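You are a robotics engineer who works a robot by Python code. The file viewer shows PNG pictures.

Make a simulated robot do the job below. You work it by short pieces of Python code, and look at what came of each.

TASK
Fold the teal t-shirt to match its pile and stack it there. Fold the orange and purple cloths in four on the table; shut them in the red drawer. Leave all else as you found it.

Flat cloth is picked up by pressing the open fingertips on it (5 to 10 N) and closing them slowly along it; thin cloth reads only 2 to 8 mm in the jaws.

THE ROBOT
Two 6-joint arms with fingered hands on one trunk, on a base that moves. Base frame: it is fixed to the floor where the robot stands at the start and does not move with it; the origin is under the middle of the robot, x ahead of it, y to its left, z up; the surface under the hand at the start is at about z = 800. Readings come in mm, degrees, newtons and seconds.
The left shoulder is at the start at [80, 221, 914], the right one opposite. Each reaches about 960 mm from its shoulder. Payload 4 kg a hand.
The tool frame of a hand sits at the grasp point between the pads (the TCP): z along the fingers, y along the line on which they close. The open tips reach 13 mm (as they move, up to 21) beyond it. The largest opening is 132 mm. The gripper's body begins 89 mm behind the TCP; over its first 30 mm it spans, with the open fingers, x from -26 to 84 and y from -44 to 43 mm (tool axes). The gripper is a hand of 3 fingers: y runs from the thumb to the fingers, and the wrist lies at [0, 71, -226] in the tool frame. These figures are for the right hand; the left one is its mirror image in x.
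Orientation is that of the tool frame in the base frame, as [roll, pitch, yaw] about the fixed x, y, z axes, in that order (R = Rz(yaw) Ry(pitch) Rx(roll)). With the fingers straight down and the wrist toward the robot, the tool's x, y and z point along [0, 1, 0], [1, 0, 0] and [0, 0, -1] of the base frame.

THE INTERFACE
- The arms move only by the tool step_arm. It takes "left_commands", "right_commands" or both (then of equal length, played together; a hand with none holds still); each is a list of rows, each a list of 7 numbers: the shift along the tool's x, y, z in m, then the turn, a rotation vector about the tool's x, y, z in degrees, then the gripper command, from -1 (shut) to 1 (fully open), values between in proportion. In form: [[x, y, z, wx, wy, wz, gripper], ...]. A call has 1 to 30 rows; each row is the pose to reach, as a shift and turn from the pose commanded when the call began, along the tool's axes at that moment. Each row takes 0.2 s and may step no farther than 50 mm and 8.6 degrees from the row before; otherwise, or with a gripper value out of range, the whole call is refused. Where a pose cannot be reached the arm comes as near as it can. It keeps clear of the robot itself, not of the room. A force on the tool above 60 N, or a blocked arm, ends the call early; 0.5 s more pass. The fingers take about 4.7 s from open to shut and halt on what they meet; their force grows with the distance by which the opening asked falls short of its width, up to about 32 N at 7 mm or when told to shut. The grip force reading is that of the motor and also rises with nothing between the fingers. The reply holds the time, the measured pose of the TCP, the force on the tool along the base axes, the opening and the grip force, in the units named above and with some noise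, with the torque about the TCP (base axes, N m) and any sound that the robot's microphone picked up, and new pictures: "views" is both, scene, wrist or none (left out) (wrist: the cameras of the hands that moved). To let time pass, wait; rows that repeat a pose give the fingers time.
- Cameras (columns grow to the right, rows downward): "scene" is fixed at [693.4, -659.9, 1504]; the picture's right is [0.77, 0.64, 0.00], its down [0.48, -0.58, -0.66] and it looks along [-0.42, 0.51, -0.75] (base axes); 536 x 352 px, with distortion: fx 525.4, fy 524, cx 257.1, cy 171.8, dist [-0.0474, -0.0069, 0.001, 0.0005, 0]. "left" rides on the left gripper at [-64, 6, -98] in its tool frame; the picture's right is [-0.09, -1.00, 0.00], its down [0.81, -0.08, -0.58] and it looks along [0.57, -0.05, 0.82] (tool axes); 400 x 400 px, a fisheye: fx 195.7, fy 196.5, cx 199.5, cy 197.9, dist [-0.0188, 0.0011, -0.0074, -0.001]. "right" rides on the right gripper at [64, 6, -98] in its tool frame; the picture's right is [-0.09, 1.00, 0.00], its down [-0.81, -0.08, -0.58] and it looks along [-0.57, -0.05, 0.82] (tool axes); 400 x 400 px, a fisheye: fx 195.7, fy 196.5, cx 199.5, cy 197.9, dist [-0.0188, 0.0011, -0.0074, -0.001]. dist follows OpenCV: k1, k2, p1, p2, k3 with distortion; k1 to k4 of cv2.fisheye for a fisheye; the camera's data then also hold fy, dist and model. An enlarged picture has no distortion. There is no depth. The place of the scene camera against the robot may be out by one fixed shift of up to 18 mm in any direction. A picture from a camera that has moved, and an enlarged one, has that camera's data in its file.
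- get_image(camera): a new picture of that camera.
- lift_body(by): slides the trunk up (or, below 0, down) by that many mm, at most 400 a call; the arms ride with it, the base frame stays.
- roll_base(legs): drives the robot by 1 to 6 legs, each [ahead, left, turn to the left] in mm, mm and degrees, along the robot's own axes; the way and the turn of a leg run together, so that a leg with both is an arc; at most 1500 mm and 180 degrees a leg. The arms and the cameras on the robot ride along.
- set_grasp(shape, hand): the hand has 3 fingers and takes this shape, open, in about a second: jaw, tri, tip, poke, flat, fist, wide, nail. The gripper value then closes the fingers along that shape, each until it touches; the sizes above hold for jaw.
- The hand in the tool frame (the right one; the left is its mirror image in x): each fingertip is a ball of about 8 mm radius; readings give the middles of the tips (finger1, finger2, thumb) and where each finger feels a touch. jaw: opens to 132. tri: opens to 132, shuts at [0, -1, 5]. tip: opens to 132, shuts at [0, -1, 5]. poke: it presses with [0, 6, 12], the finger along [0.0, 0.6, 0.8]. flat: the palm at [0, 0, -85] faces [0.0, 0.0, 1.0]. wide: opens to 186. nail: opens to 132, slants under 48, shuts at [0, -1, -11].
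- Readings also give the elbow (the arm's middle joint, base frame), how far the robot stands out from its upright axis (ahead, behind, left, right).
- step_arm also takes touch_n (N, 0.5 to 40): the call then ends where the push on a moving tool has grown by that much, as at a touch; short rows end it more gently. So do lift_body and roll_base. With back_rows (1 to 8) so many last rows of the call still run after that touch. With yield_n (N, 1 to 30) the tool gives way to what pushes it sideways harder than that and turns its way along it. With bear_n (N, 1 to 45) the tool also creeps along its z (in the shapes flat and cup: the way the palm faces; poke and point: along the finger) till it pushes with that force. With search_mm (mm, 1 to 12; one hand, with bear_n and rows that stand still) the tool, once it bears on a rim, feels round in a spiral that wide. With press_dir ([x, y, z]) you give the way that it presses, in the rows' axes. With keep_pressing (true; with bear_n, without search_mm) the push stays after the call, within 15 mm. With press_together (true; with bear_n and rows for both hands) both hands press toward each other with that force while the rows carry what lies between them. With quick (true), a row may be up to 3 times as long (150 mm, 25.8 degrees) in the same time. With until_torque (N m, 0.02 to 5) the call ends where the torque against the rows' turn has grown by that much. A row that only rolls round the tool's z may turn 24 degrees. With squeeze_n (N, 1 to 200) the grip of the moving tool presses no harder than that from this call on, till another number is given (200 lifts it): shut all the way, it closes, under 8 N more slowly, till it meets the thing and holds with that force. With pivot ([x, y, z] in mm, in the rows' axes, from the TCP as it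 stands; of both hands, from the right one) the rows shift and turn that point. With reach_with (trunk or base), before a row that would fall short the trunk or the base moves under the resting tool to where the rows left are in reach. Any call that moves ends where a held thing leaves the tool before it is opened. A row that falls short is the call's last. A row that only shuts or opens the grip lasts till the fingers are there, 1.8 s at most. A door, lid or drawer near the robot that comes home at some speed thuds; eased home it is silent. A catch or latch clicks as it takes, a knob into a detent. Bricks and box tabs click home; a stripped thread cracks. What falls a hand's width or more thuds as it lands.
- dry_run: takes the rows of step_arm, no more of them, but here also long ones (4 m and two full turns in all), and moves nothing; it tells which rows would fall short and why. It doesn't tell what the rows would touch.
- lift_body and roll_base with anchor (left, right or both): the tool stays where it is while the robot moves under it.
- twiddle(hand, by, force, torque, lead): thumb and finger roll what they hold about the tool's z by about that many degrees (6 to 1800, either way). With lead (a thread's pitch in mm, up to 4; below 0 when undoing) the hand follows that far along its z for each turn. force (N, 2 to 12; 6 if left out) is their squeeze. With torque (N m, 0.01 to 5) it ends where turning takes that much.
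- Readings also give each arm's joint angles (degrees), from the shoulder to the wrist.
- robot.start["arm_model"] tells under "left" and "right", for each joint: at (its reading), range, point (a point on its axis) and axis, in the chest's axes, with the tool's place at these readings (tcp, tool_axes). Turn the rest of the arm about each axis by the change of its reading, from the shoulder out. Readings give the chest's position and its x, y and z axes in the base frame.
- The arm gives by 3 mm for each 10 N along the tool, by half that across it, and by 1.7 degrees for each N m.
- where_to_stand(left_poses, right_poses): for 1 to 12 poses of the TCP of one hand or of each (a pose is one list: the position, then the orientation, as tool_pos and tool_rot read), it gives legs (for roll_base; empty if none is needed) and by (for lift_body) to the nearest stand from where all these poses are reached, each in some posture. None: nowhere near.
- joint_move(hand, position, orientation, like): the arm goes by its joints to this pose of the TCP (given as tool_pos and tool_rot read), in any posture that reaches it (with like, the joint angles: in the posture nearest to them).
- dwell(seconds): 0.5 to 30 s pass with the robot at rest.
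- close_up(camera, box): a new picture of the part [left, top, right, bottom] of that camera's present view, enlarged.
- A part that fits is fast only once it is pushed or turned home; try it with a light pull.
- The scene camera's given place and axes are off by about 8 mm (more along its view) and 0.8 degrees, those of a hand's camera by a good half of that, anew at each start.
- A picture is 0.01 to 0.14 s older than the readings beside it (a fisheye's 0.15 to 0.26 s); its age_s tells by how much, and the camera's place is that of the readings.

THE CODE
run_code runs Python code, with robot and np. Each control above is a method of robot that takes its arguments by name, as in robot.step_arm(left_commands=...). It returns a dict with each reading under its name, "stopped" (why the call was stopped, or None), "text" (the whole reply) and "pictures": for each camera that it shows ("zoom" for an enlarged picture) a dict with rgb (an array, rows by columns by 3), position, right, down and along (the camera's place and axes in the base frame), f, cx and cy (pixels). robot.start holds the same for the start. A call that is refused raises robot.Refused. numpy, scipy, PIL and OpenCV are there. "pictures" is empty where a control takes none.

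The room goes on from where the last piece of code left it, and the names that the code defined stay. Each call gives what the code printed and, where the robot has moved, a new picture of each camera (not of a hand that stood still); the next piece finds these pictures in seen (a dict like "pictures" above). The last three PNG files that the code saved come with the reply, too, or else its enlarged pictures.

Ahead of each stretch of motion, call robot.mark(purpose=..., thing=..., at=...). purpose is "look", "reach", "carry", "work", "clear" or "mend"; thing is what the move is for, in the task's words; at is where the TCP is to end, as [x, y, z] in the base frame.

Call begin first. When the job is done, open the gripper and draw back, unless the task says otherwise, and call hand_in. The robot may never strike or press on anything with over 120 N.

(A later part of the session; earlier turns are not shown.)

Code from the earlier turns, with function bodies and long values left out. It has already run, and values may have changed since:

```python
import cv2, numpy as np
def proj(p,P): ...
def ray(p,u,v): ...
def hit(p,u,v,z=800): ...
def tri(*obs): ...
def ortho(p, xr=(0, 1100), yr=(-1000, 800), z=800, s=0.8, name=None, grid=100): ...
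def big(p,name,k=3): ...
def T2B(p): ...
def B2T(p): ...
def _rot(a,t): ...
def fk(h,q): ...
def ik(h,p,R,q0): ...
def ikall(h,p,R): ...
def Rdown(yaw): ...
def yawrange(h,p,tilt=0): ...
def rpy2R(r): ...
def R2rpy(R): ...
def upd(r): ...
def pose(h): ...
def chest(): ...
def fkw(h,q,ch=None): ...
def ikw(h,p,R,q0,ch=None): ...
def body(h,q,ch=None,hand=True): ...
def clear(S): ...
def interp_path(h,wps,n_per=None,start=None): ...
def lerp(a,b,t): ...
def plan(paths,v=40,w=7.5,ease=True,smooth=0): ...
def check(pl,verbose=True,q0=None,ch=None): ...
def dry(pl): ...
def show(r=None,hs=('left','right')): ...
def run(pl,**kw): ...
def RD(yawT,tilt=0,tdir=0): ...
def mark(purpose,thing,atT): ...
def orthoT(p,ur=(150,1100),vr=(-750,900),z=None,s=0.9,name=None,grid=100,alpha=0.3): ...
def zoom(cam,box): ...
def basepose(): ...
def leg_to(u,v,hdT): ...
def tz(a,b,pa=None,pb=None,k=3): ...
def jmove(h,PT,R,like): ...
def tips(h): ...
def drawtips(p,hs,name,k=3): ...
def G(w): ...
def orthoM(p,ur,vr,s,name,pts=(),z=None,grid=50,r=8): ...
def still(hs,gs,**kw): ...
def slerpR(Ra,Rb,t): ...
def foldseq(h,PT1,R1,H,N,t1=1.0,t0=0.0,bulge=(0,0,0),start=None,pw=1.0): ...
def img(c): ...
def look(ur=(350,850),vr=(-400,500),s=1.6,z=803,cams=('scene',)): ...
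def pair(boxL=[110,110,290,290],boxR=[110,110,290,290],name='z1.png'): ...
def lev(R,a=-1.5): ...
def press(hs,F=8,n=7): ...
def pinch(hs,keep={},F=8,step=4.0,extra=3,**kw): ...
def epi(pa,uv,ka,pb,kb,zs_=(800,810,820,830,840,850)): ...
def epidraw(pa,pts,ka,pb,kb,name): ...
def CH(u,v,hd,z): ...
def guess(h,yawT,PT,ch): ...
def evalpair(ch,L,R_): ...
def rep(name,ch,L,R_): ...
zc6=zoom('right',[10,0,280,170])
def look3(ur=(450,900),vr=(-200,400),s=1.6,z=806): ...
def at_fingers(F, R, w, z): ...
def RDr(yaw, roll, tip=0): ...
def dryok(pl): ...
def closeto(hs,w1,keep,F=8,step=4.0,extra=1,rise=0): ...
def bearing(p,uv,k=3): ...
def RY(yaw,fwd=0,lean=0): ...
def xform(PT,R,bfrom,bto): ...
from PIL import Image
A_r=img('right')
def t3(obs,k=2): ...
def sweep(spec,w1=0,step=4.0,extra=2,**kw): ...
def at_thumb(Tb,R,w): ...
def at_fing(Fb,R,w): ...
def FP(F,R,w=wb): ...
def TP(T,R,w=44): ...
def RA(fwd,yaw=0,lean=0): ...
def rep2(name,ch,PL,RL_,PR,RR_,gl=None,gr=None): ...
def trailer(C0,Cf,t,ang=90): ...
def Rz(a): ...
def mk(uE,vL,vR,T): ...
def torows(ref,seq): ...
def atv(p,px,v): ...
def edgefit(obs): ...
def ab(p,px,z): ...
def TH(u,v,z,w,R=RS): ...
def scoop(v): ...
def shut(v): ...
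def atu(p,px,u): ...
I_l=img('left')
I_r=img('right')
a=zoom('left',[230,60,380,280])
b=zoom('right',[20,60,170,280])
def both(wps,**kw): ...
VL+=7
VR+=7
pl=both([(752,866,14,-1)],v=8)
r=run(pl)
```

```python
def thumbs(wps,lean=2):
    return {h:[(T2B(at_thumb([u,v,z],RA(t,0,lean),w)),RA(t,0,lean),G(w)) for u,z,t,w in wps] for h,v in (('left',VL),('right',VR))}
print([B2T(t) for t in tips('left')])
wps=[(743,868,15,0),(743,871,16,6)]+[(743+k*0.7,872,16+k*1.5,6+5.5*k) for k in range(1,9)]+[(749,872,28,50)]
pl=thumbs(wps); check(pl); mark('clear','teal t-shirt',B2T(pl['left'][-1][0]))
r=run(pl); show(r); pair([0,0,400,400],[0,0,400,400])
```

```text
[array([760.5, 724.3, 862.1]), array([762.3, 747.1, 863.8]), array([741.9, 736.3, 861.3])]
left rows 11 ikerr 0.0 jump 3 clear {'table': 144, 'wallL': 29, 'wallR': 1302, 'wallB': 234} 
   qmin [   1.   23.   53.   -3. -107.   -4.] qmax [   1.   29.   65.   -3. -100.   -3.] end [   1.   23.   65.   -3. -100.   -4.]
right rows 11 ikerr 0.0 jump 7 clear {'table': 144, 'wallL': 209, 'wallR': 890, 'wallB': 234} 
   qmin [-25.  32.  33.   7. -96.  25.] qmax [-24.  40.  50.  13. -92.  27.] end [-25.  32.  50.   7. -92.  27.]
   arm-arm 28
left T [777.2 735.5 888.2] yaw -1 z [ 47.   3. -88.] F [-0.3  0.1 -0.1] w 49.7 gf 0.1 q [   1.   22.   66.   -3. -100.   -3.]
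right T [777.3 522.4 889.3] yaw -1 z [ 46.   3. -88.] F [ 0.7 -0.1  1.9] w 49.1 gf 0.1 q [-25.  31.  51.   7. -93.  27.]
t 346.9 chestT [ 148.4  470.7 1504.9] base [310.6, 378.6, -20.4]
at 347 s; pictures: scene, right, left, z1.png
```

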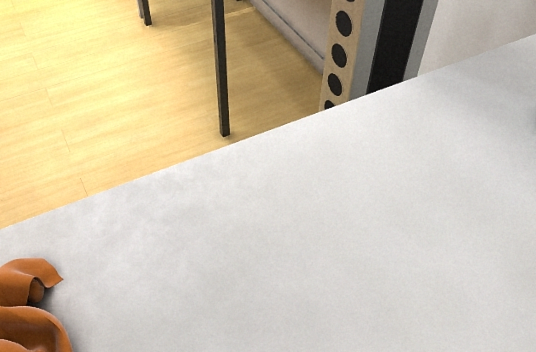

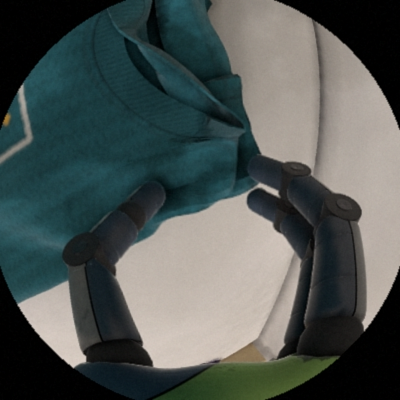

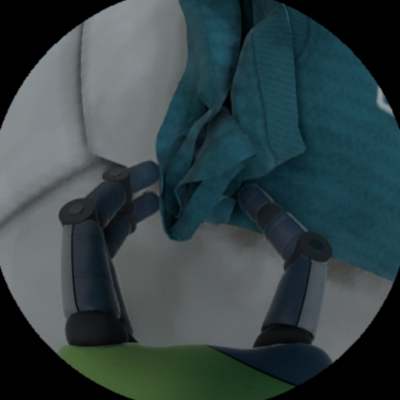

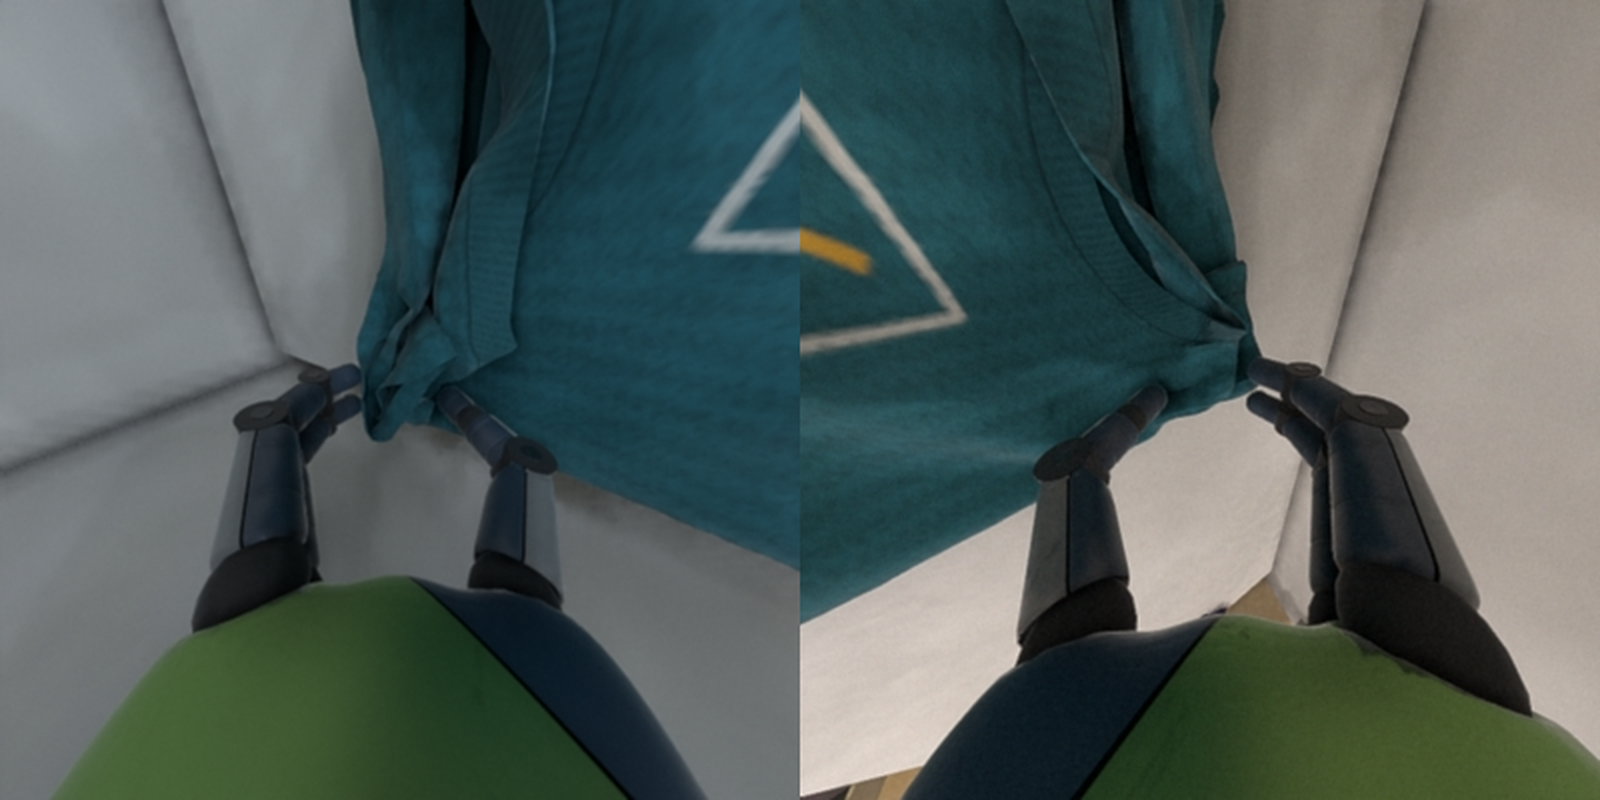

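```python
R34=RA(34,0,2)
pl=plan({'left':[(T2B(at_thumb([752,733,880],RA(29,0,2),50)),RA(29,0,2),None),(T2B(at_thumb([790,727,884],R34,50)),R34,None),(T2B(at_thumb([832,724,882],RA(38,0,2),50)),RA(38,0,2),None),(T2B([845,724,945]),None,None),(T2B([745,722,1010]),RA(36,0,2),None)],
         'right':[(T2B([777,518,905]),None,None),(T2B([782,508,935]),None,None),(T2B([785,500,960]),RA(32,0,2),None),(T2B([775,498,985]),None,None),(T2B([745,498,1010]),RA(36,0,2),None)]},v=18,smooth=1)
check(pl); mark('work','teal t-shirt',[745,722,1010])
if dryok(pl):
    r=run(pl); show(r); pair([0,0,400,400],[0,0,400,400]); K_l=img('left'); K_r=img('right')
    orthoT(K_l,ur=(440,920),vr=(420,850),s=1.8,name='o1.png',grid=50,z=855,alpha=0.2); orthoT(K_r,ur=(440,920),vr=(400,830),s=1.8,name='o2.png',grid=50,z=855,alpha=0.2)
```

```text
left rows 16 ikerr 0.0 jump 5 clear {'table': 154, 'wallL': 31, 'wallR': 1291, 'wallB': 226} 
   qmin [  -1.   13.   57.   -3. -115.   -3.] qmax [  1.  29.  98.  -2. -88.  -2.] end [  -0.   13.   98.   -2. -115.   -3.]
right rows 16 ikerr 0.0 jump 4 clear {'table': 159, 'wallL': 213, 'wallR': 884, 'wallB': 256} 
   qmin [ -26.   19.   53.    4. -111.   27.] qmax [-23.  31.  89.   7. -94.  30.] end [ -26.   19.   89.    4. -111.   30.]
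   arm-arm 30
left T [ 744.4  721.9 1009.9] yaw -2 z [ 59.   3. -81.] F [ 0.3  0.3 -0.6] w 48.8 gf 0.1 q [  -0.   13.   98.   -2. -115.   -3.]
right T [ 744.9  497.9 1010. ] yaw -1 z [ 59.   3. -81.] F [1.7 0.3 2.2] w 49.1 gf 0.1 q [ -26.   19.   90.    4. -111.   30.]
t 350.9 chestT [ 147.6  470.4 1504.9] base [310.6, 378.6, -20.4]
at 351 s; pictures: scene, right, left, z1.png, o1.png, o2.png
```

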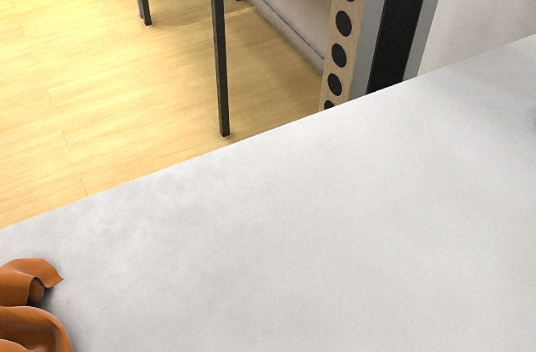

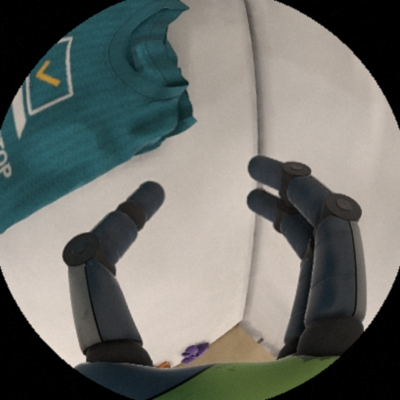

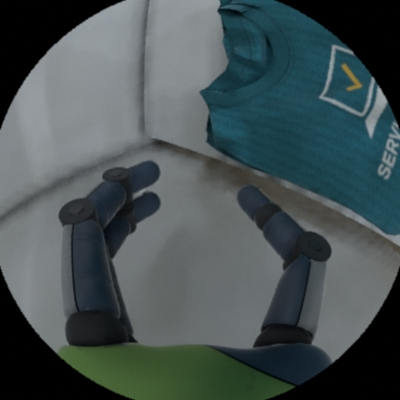

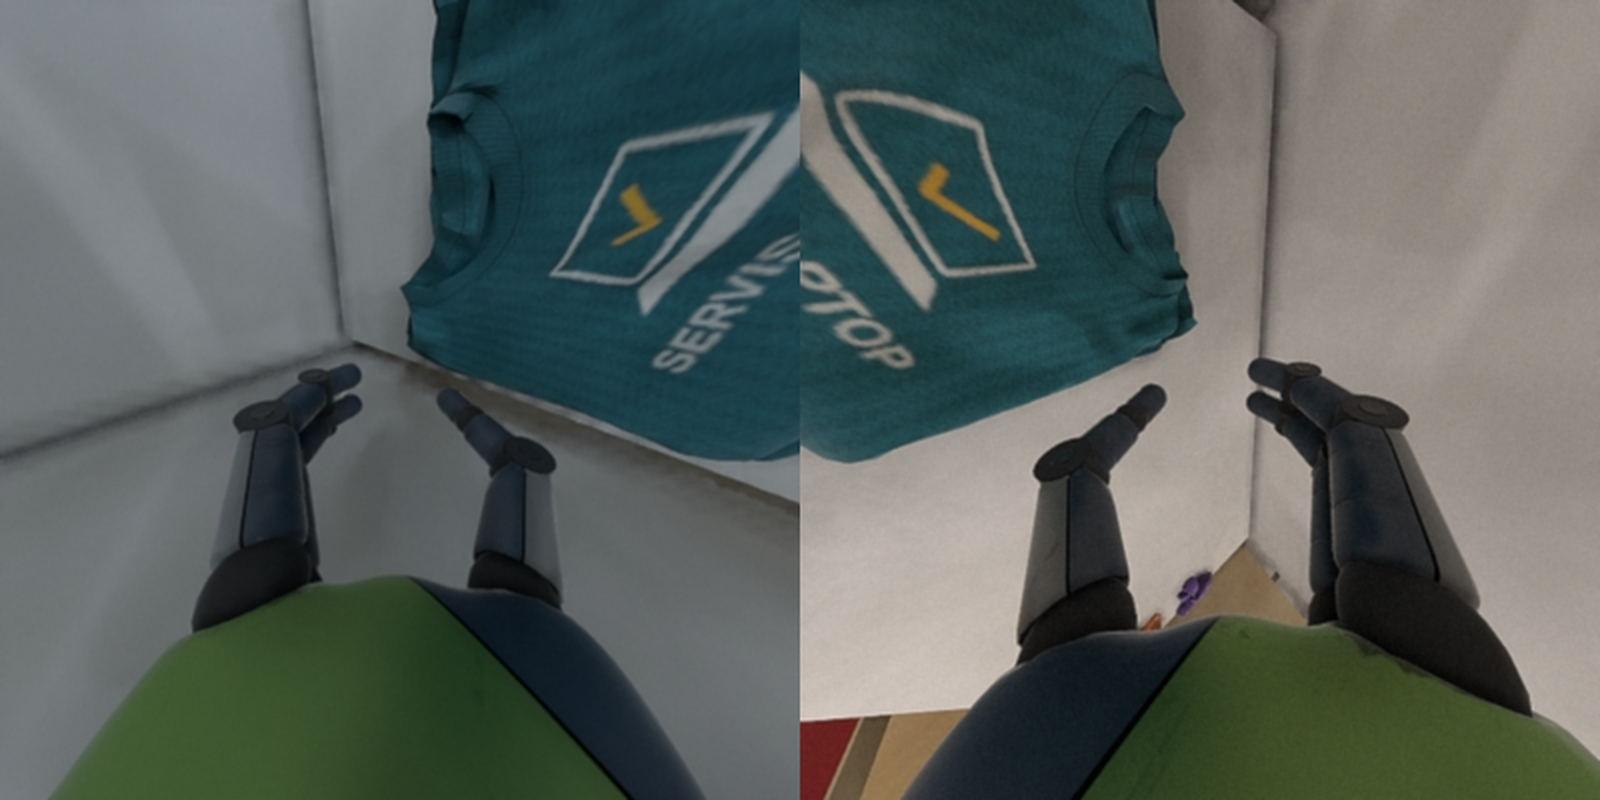

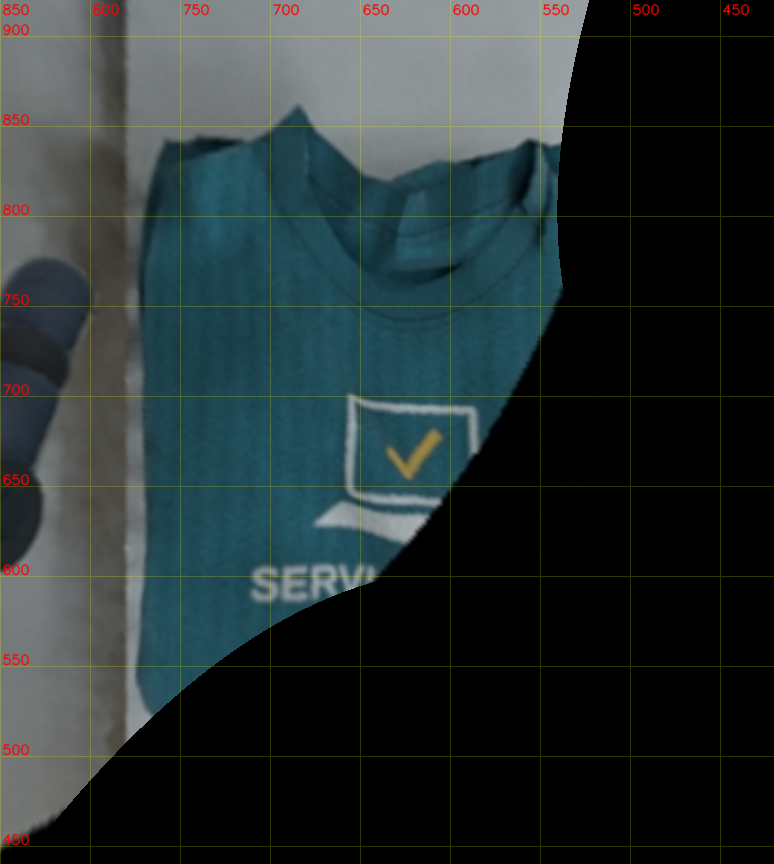

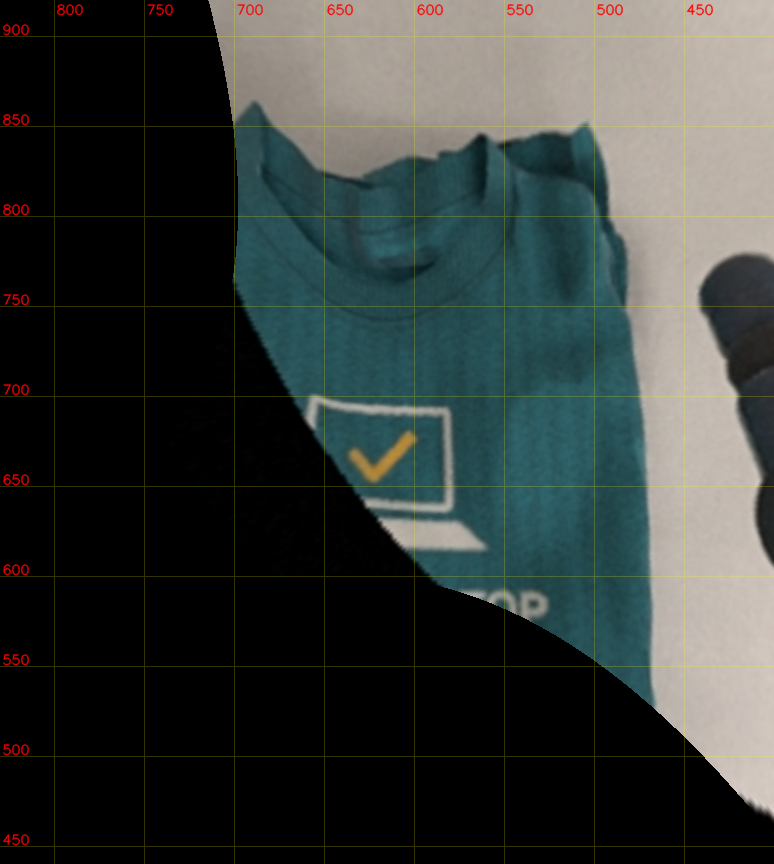

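```python
pl=plan({'left':[(T2B([560,560,1020]),RA(48),G(44))],'right':[(T2B([560,320,1020]),RA(48),G(44))]},v=40)
check(pl); mark('clear','teal t-shirt',[560,560,1020])
if dryok(pl):
    r=run(pl); show(r); M_l=img('left'); M_r=img('right'); big(zoom('left',[170,0,400,260]),'z1.png',2)
    orthoT(M_l,ur=(400,920),vr=(420,850),s=1.8,name='o1.png',grid=50,z=855,alpha=0.2)
```

```text
left rows 8 ikerr 0.0 jump 7 clear {'table': 253, 'wallL': 23, 'wallR': 1133, 'wallB': 341} 
   qmin [ -34.  -16.  101.   -4. -115.   -2.] qmax [  -2.   11.  128.   -2. -104.   30.] end [ -34.  -16.  128.   -4. -104.   30.]
right rows 8 ikerr 0.0 jump 8 clear {'table': 253, 'wallL': 247, 'wallR': 813, 'wallB': 341} 
   qmin [ -26.  -24.   93.   -2. -112.   17.] qmax [ -15.   16.  133.    3. -101.   29.] end [ -15.  -24.  133.   -2. -101.   17.]
   arm-arm 41
left T [ 559.9  560.2 1019.9] yaw 0 z [ 74.   0. -67.] F [-0.3 -0.1  0.1] w 43.6 gf 0.0 q [ -33.  -16.  128.   -4. -105.   30.]
right T [ 559.4  320.1 1020.7] yaw 0 z [ 74.   0. -67.] F [2.  0.2 2.8] w 44.4 gf 0.1 q [ -15.  -24.  134.   -2. -102.   18.]
t 353.8 chestT [ 145.2  469.3 1504.9] base [310.6, 378.6, -20.4]
at 354 s; pictures: scene, right, left, z1.png, o1.png
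```

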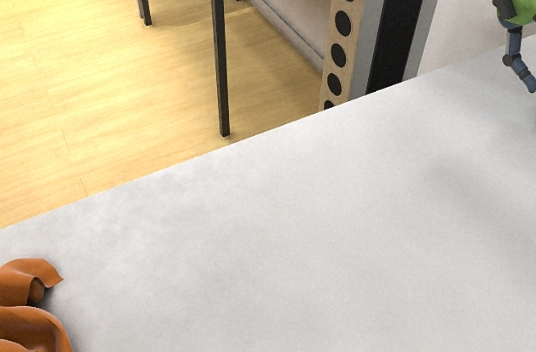

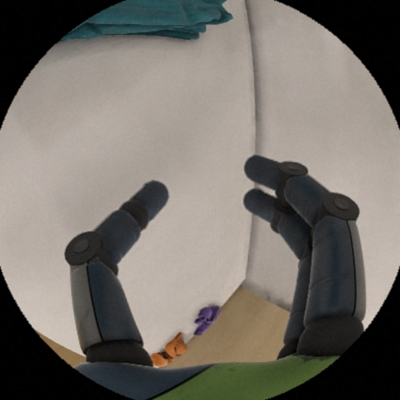

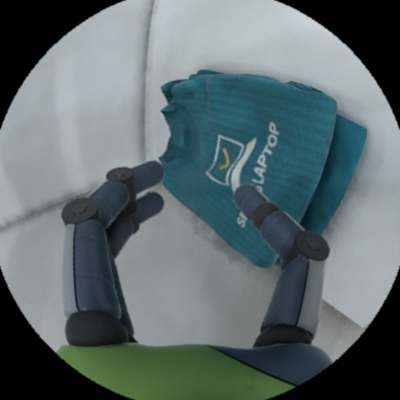

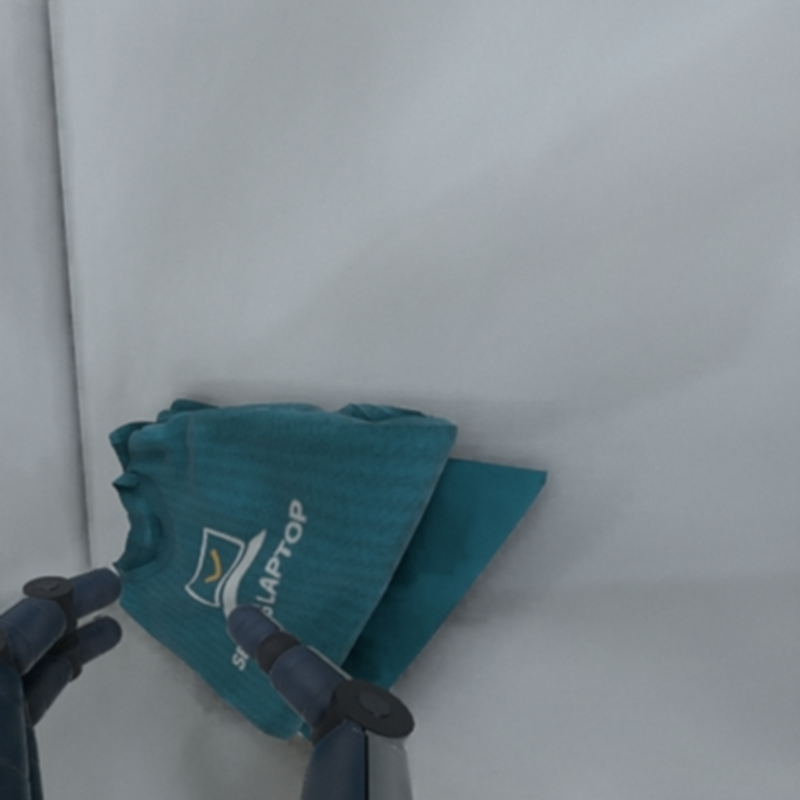

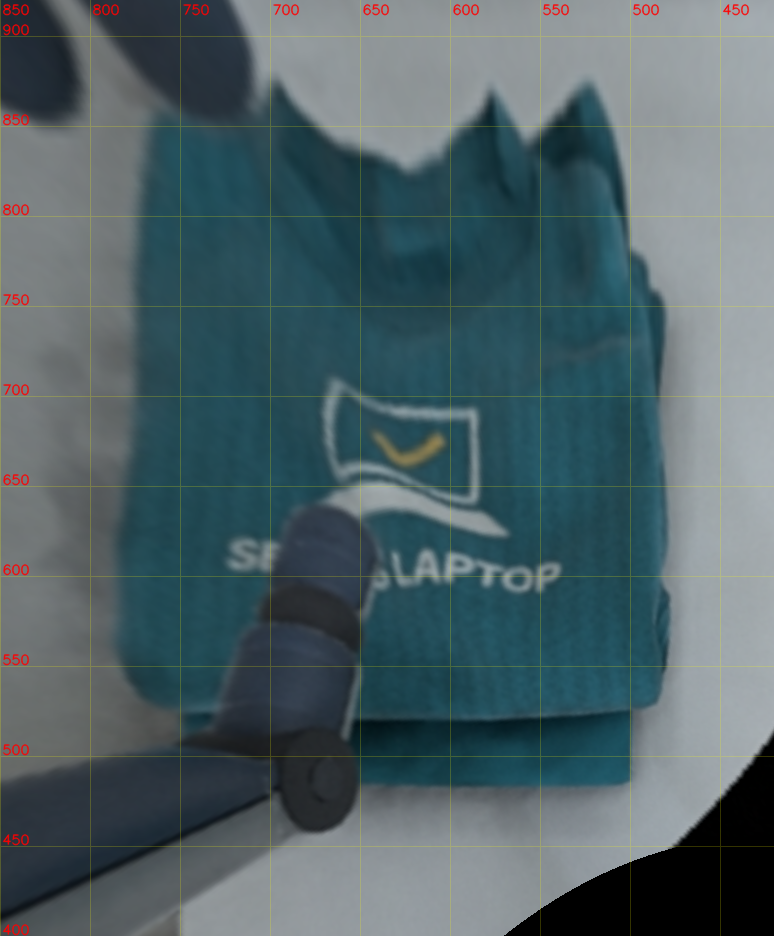

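```python
def o2P(px,ur,vr,s,z): return T2B([ur[1]-px[1]/s,vr[1]-px[0]/s,z])
def otri(*obs):
    L=[]
    for p,px,ur,vr,s,z in obs:
        uv=proj(p,o2P(px,ur,vr,s,z)); L.append((p,uv[0],uv[1]))
    X,e=tri(*L); return B2T(X).round(),np.round(e,1)
KL=lambda px:(K_l,px,(440,920),(420,850),1.8,855); KR=lambda px:(K_r,px,(440,920),(400,830),1.8,855); ML=lambda px:(M_l,px,(400,920),(420,850),1.8,855)
print('laptop TL',otri(KL((351,397)),KR((313,398)),ML((332,380))))
print('laptop TR',otri(KL((475,410)),KR((448,411)),ML((475,412))))
print('laptop BR',otri(KR((450,509)),ML((476,502))))
print('S',otri(KL((253,583)),ML((230,555))))
print('P',otri(KR((548,603)),ML((560,576))))
print('tipL',otri(KL((298,105)),KR((254,102)),ML((273,75))))
print('tipR',otri(KL((531,141)),KR((481,134)),ML((491,88))))
print('hemR',otri(KR((587,123)),ML((588,80))))
print('shR',otri(KR((590,190)),ML((600,162))))
Zr=zoom('right',[50,0,250,70]); big(Zr,'z1.png',2)
```

```text
laptop TL (array([699., 655., 866.]), array([0.7, 2.9, 2.6]))
laptop TR (array([692., 584., 854.]), array([1.3, 3.2, 2.1]))
laptop BR (array([638., 581., 861.]), array([2., 2.]))
S (array([603., 706., 872.]), array([0.1, 0.1]))
P (array([592., 532., 874.]), array([3.9, 3.9]))
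tipL (array([851., 682., 871.]), array([0.9, 2.3, 1.9]))
tipR (array([826., 565., 883.]), array([1.9, 3.6, 2.2]))
hemR (array([827., 516., 887.]), array([4.8, 4.8]))
shR (array([801., 511., 878.]), array([4., 4.]))
at 354 s; pictures: z1.png
```

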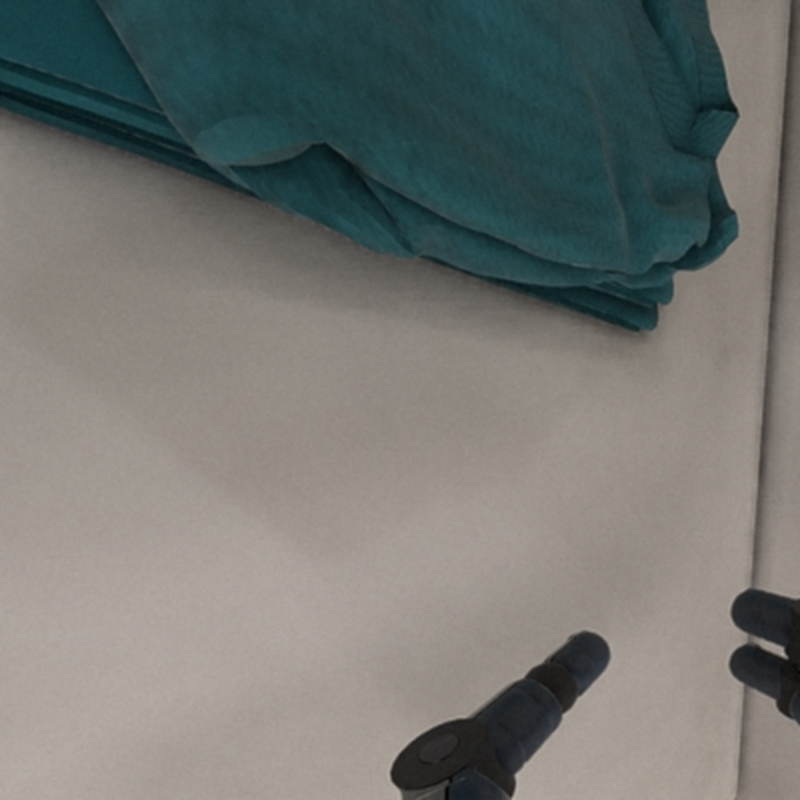

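```python
mark('reach','orange cloth',[470,-410,1020])
r=upd(robot.roll_base(legs=[leg_to(50,-230,0)])); show(r)
N_r=img('right'); N_l=img('left'); N_s=img('scene')
orthoT(N_r,ur=(280,860),vr=(-680,-330),s=2,name='o1.png',grid=50,z=812,alpha=0.2)
Zr=zoom('right',[60,90,260,290]); big(Zr,'z1.png',2)
```

```text
left T [ 475.1 -159.  1020. ] yaw -3 z [ 74.  -3. -67.] F [-0.6  0.1  0.5] w 43.6 gf 0.1 q [ -33.  -16.  128.   -4. -105.   30.]
right T [ 463.  -398.7 1020.4] yaw -3 z [ 74.  -3. -67.] F [2.1 0.2 2.4] w 44.4 gf 0.0 q [ -16.  -24.  134.   -2. -102.   18.]
t 357.6 chestT [  56.1 -232.2 1504.9] base [-37.0, -232.6, -23.2]
at 358 s; pictures: scene, right, left, o1.png, z1.png
```

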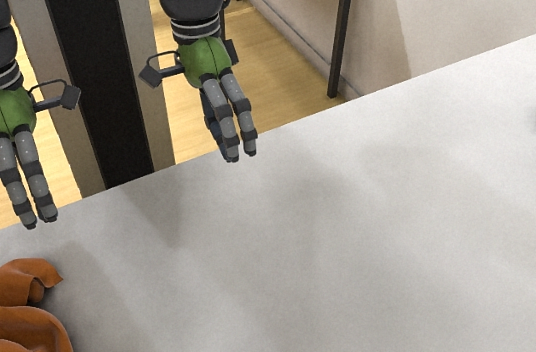

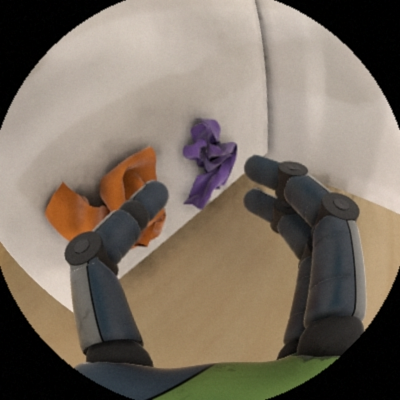

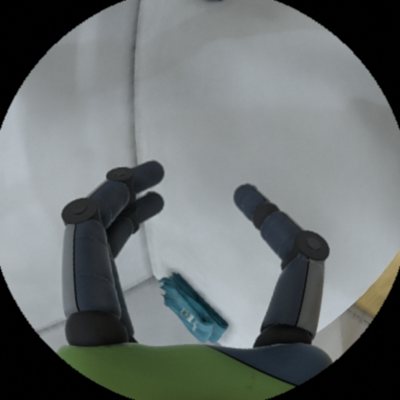

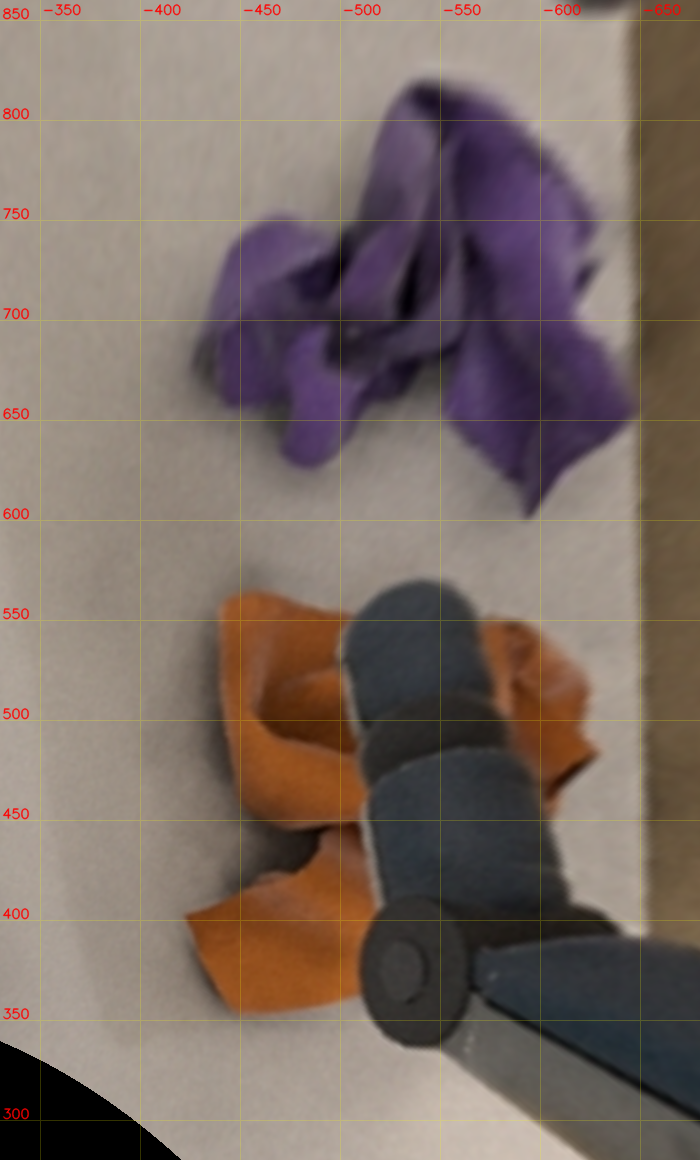

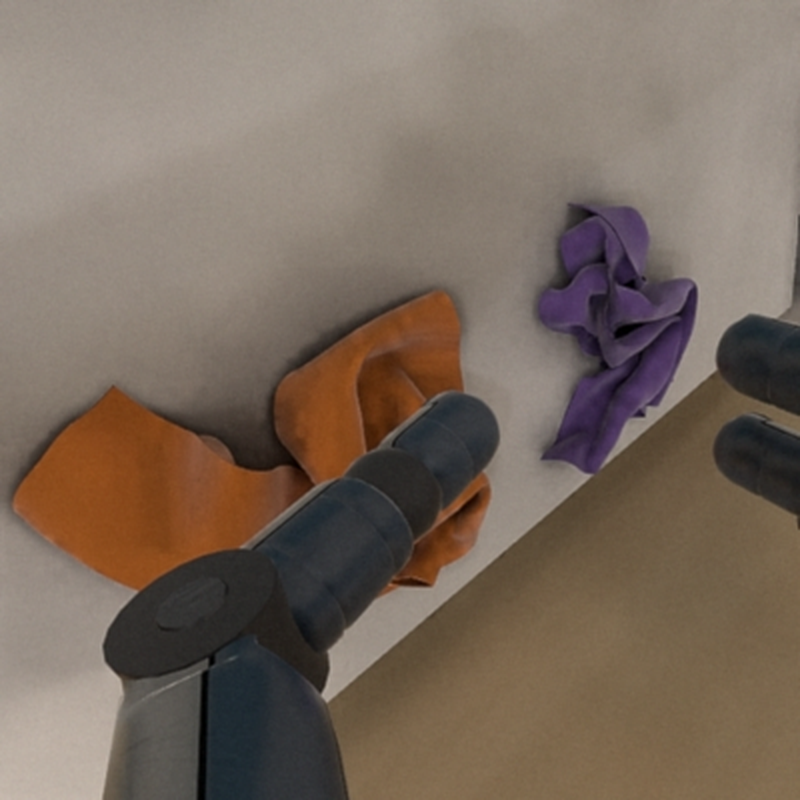

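```python
Zs=zoom('scene',[0,245,110,352]); big(Zs,'z1.png',2)
for n in ('zc6','P6','P0','P1'): print(n,type(globals()[n]), list(globals()[n].keys())[:8] if isinstance(globals()[n],dict) else '')
big(zc6,'z2.png',2)
orthoT(A_r,ur=(300,860),vr=(-680,-330),s=2,name='o1.png',grid=50,z=815,alpha=0.2)
```

```text
zc6 <class 'dict'> ['position', 'right', 'down', 'along', 'f', 'cx', 'cy', 'age_s']
P6 <class 'dict'> ['scene', 'right', 'left']
P0 <class 'dict'> ['scene', 'right', 'left']
P1 <class 'dict'> ['scene', 'right', 'left']
at 358 s; pictures: z1.png, z2.png, o1.png
```

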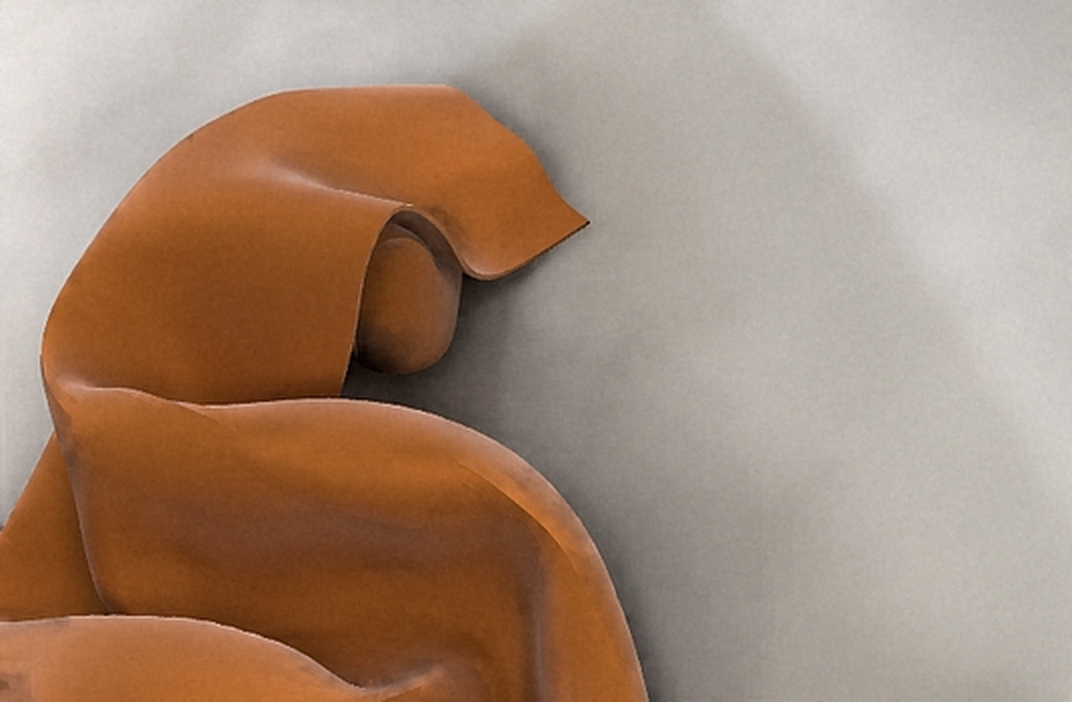

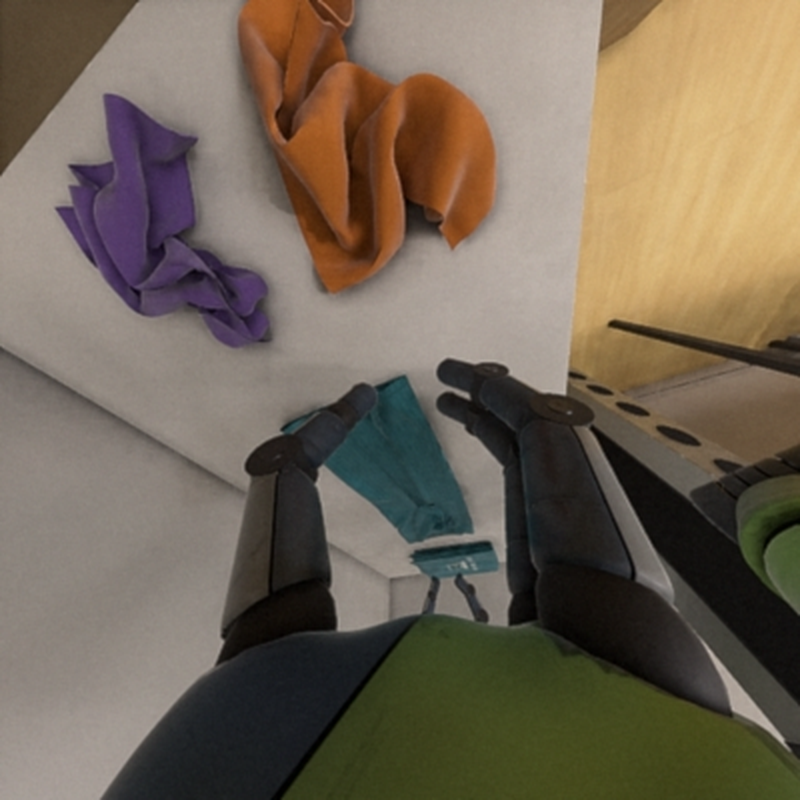

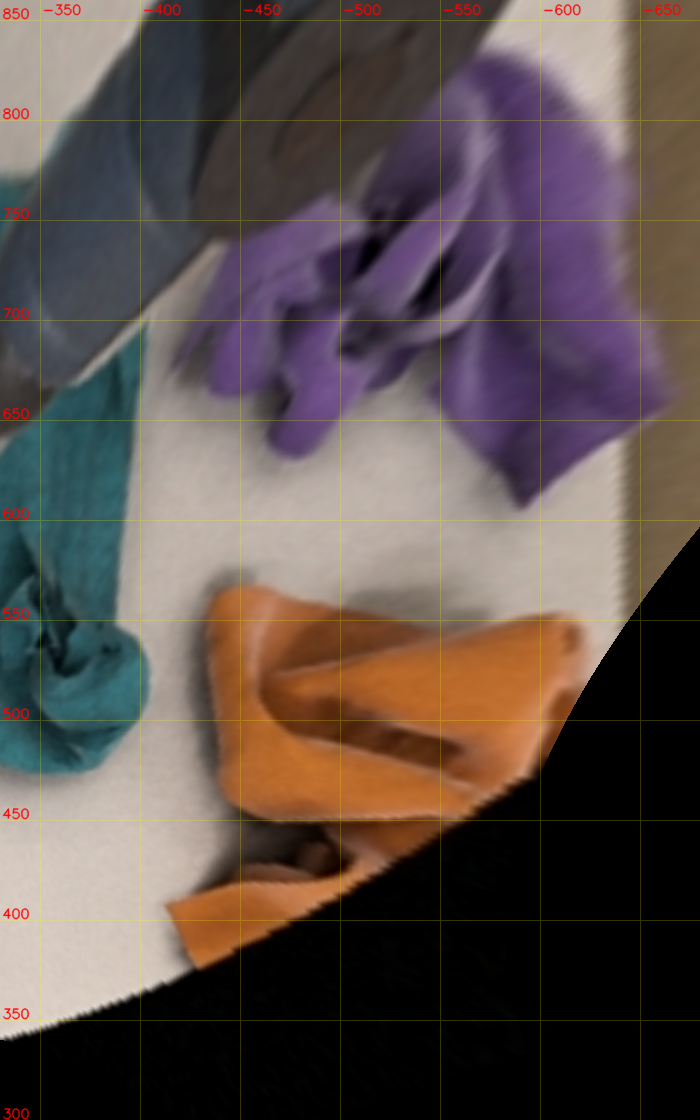

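```python
print('A',t3([(Zs,(588,222)),(Zr,(113,386))]),t3([(Zs,(588,222)),(zc6,(452,250))]),t3([(Zr,(113,386)),(zc6,(452,250))]))
print('kink',t3([(Zs,(455,86)),(Zr,(13,505))]))
print('arch',t3([(Zs,(405,205)),(Zr,(240,467))]))
print('B',t3([(Zr,(445,292)),(zc6,(330,293))]))
print('dip',t3([(Zs,(490,278)),(Zr,(165,420))]))
print('purple c1',t3([(Zr,(541,460)),(zc6,(197,138))]),'c2',t3([(Zr,(595,473)),(zc6,(107,94))]),'c3',t3([(Zr,(567,204)),(zc6,(272,340))]))
```

```text
A (array([ 404., -420.,  802.]), array([5.8, 5.8])) (array([ 401., -419.,  792.]), array([3.3, 3.3])) (array([ 404., -423.,  806.]), array([1.6, 1.6]))
kink (array([ 358., -440.,  814.]), array([8.6, 8.6]))
arch (array([ 422., -448.,  861.]), array([6.2, 6.2]))
B (array([ 560., -441.,  816.]), array([1.8, 1.8]))
dip (array([ 412., -442.,  807.]), array([4.3, 4.3]))
purple c1 (array([ 597., -588.,  819.]), array([2.7, 2.7])) c2 (array([ 631., -616.,  840.]), array([2.3, 2.3])) c3 (array([ 676., -424.,  809.]), array([3.5, 3.5]))
at 358 s; pictures: none, as the robot has not moved
```

```python
RO=lev(RD(-109),-0.5); wO=36
PO=at_thumb([402,-428,872],RO,wO)
pl=plan({'right':[(T2B([445,-415,990]),RD(-50,30,-5),G(wO)),(T2B([410,-440,940]),RD(-92,10,-10),G(wO)),(T2B(PO),RO,G(wO))],
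         'left':[(T2B([475,-120,1010]),RD(45,32,0),G(36)),(T2B([470,-70,1000]),RD(90,14,0),G(36)),(T2B([465,-40,990]),RD(120,4,0),G(36))]},v=35,w=8,smooth=1)
check(pl); mark('reach','orange cloth',PO)
if dryok(pl):
    r=run(pl); show(r); O_r=img('right'); orthoM(O_r,(330,470),(-520,-380),5,'o1.png',pts=[B2T(t) for t in tips('right')],z=804,grid=20); big(zoom('right',[80,80,320,320]),'z1.png',2)
```

```text
right rows 18 ikerr 0.0 jump 6 clear {'table': 151, 'wallL': 1126, 'wallR': 81, 'wallB': 576} 
   qmin [ -14.  -24.  111.   -0. -105.   20.] qmax [ 16. -21. 133.  40. -88.  92.] end [ 16. -21. 111.  39. -88.  92.]
left rows 18 ikerr 0.0 jump 6 clear {'table': 254, 'wallL': 728, 'wallR': 419, 'wallB': 521} 
   qmin [ -32.  -16.  123.   -2. -105.   31.] qmax [  6. -14. 128.  41. -88. 118.] end [  6. -14. 123.  37. -88. 118.]
   arm-arm 59
left T [465.7 -37.5 989.2] yaw 120 z [   7.   -0. -100.] F [-2.4  1.8 -0.8] w 36.7 gf 0.1 q [  6. -14. 124.  36. -88. 118.]
right T [ 394.  -450.8  876.4] yaw -109 z [  -0.   -1. -100.] F [-0.1 -0.   0.6] w 36.7 gf 0.0 q [ 16. -21. 111.  40. -88.  92.]
t 362.3 chestT [  57.2 -227.5 1504.8] base [-38.4, -229.4, -23.0]
at 362 s; pictures: scene, right, left, o1.png, z1.png
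```

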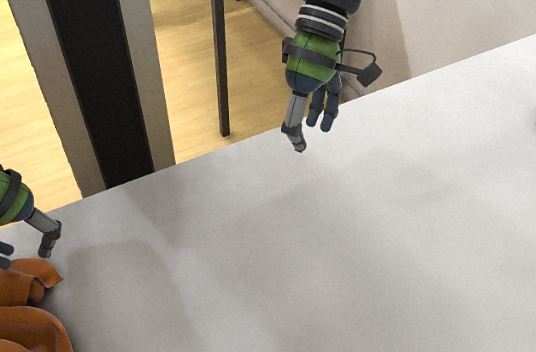

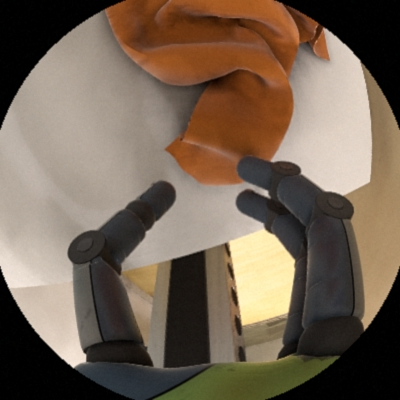

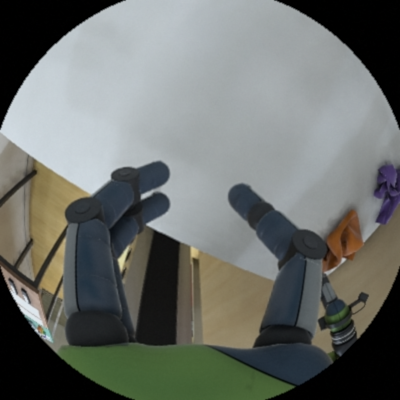

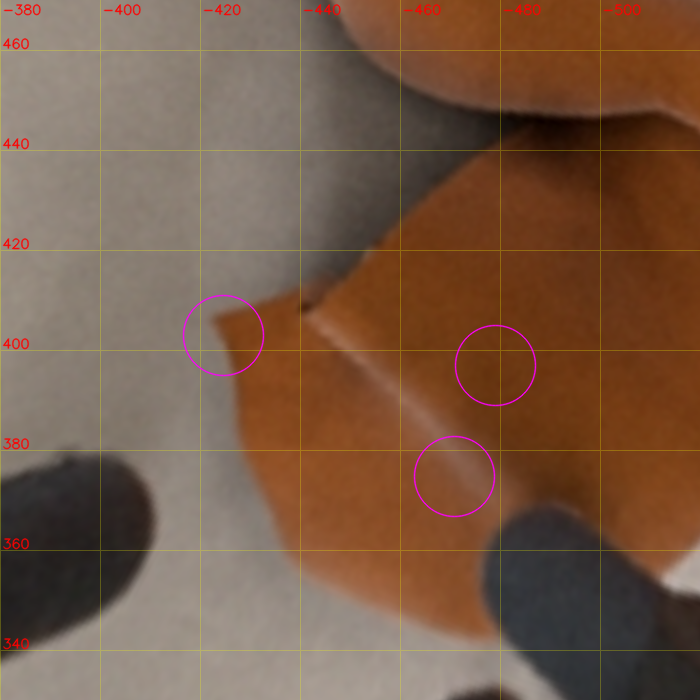

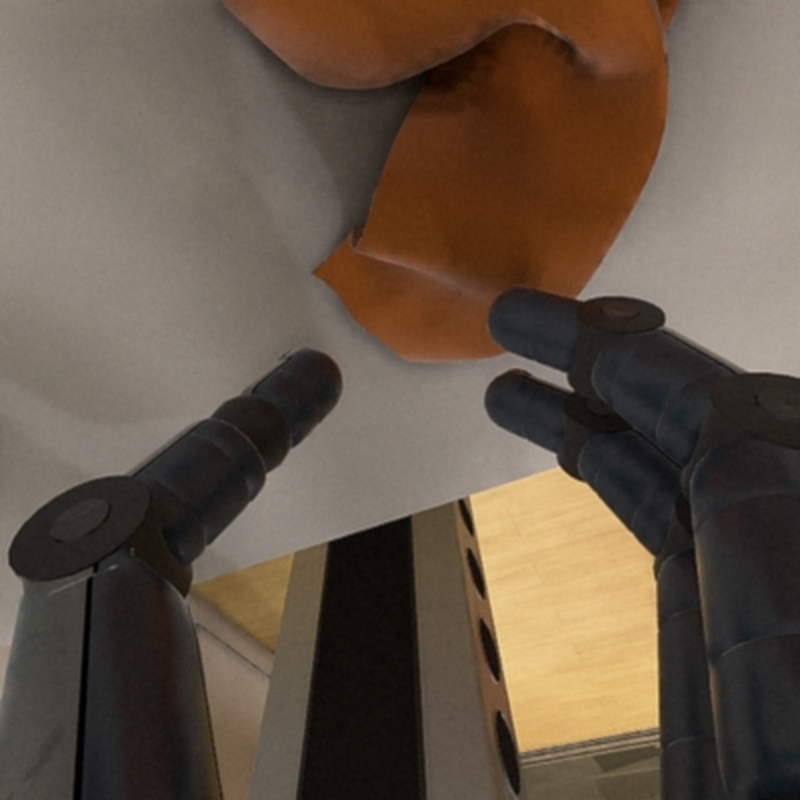

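```python
POp=at_thumb([397,-434,813],RO,wO); mark('reach','orange cloth',POp)
r=run(plan({'right':[(T2B(POp+[0,0,30]),RO,None),(T2B(POp),RO,None)]},v=20))
r=press(['right'],6,4); show(r,['right']); big(zoom('right',[100,100,300,300]),'z1.png',2)
```

```text
right T [ 388.5 -460.2  816.8] yaw -109 z [  -0.   -1. -100.] F [-0.2 -0.2  4.6] w 37.0 gf 0.1 q [ 18. -20. 100.  40. -82.  84.]
t 365.1 chestT [  56.9 -227.2 1504.8] base [-38.4, -229.4, -23.0]
at 365 s; pictures: scene, right, z1.png
```

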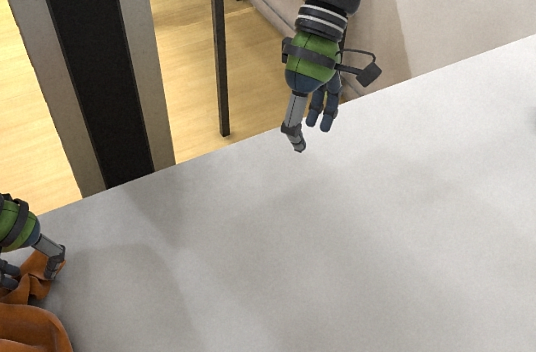

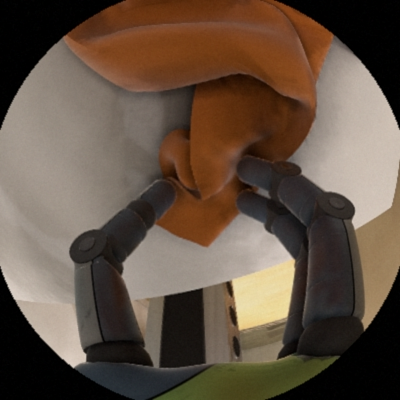

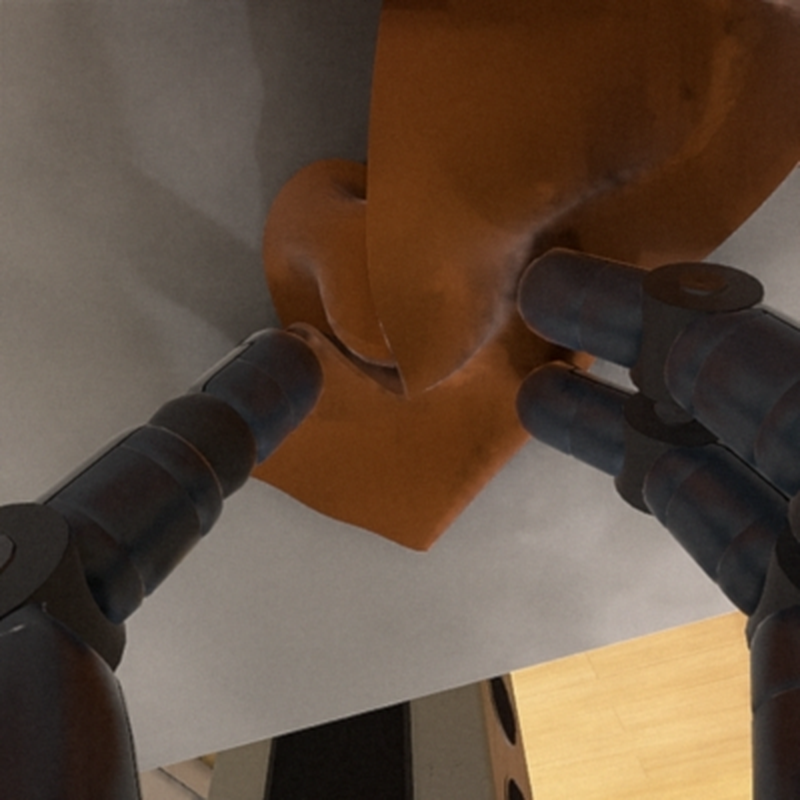

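```python
r=pinch(['right'],keep={'right':1},F=6); show(r,['right'])
pR,RR=pose('right'); R0=B2T(pR)
pl=plan({'right':[(T2B(R0+[0,15,60]),None,-1),(T2B([410,-400,980]),RD(-112,8,0),-1),(T2B([440,-330,1090]),RD(-115,18,10),-1)],
         'left':[(None,None,None),(T2B([465,0,990]),None,None),(T2B([465,40,990]),RD(130,3,0),None)]},v=32,smooth=1)
check(pl); mark('carry','orange cloth',[440,-330,1090])
if dryok(pl):
    r=run(pl); show(r); big(zoom('scene',[0,60,260,352]),'z1.png',2); big(zoom('left',[220,120,400,320]),'z2.png',2)
```

```text
right T [ 382.5 -475.4  815.3] yaw -109 z [  -0.   -1. -100.] F [0.5 1.  5.7] w 11.0 gf 32.1 q [ 23. -19.  99.  40. -85.  81.]
t 367.6 chestT [  57.  -227.1 1504.8] base [-38.4, -229.4, -23.0]
right rows 12 ikerr 0.0 jump 5 clear {'table': 107, 'wallL': 1108, 'wallR': 63, 'wallB': 570} 
   qmin [-11. -25. 103.  31. -89.  83.] qmax [ 22. -20. 143.  40. -80. 127.] end [-11. -21. 143.  31. -80. 127.]
left rows 12 ikerr 0.0 jump 2 clear {'table': 264, 'wallL': 662, 'wallR': 576, 'wallB': 521} 
   qmin [  6. -14. 122.  36. -92. 113.] qmax [ 20. -12. 124.  39. -88. 119.] end [ 20. -12. 122.  38. -91. 116.]
   arm-arm 228
left T [465.5  40.1 989.3] yaw 130 z [   5.    0. -100.] F [-1.8  2.  -0.6] w 36.7 gf 0.0 q [ 20. -13. 123.  38. -91. 116.]
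right T [ 441.  -329.6 1087.6] yaw -114 z [ 30.   5. -95.] F [ 0.4 -0.4  0.8] w 10.3 gf 31.2 q [-12. -21. 143.  31. -80. 128.]
t 370.7 chestT [  57.4 -227.3 1504.8] base [-38.4, -229.4, -23.0]
at 372 s; pictures: scene, right, left, z1.png, z2.png
```

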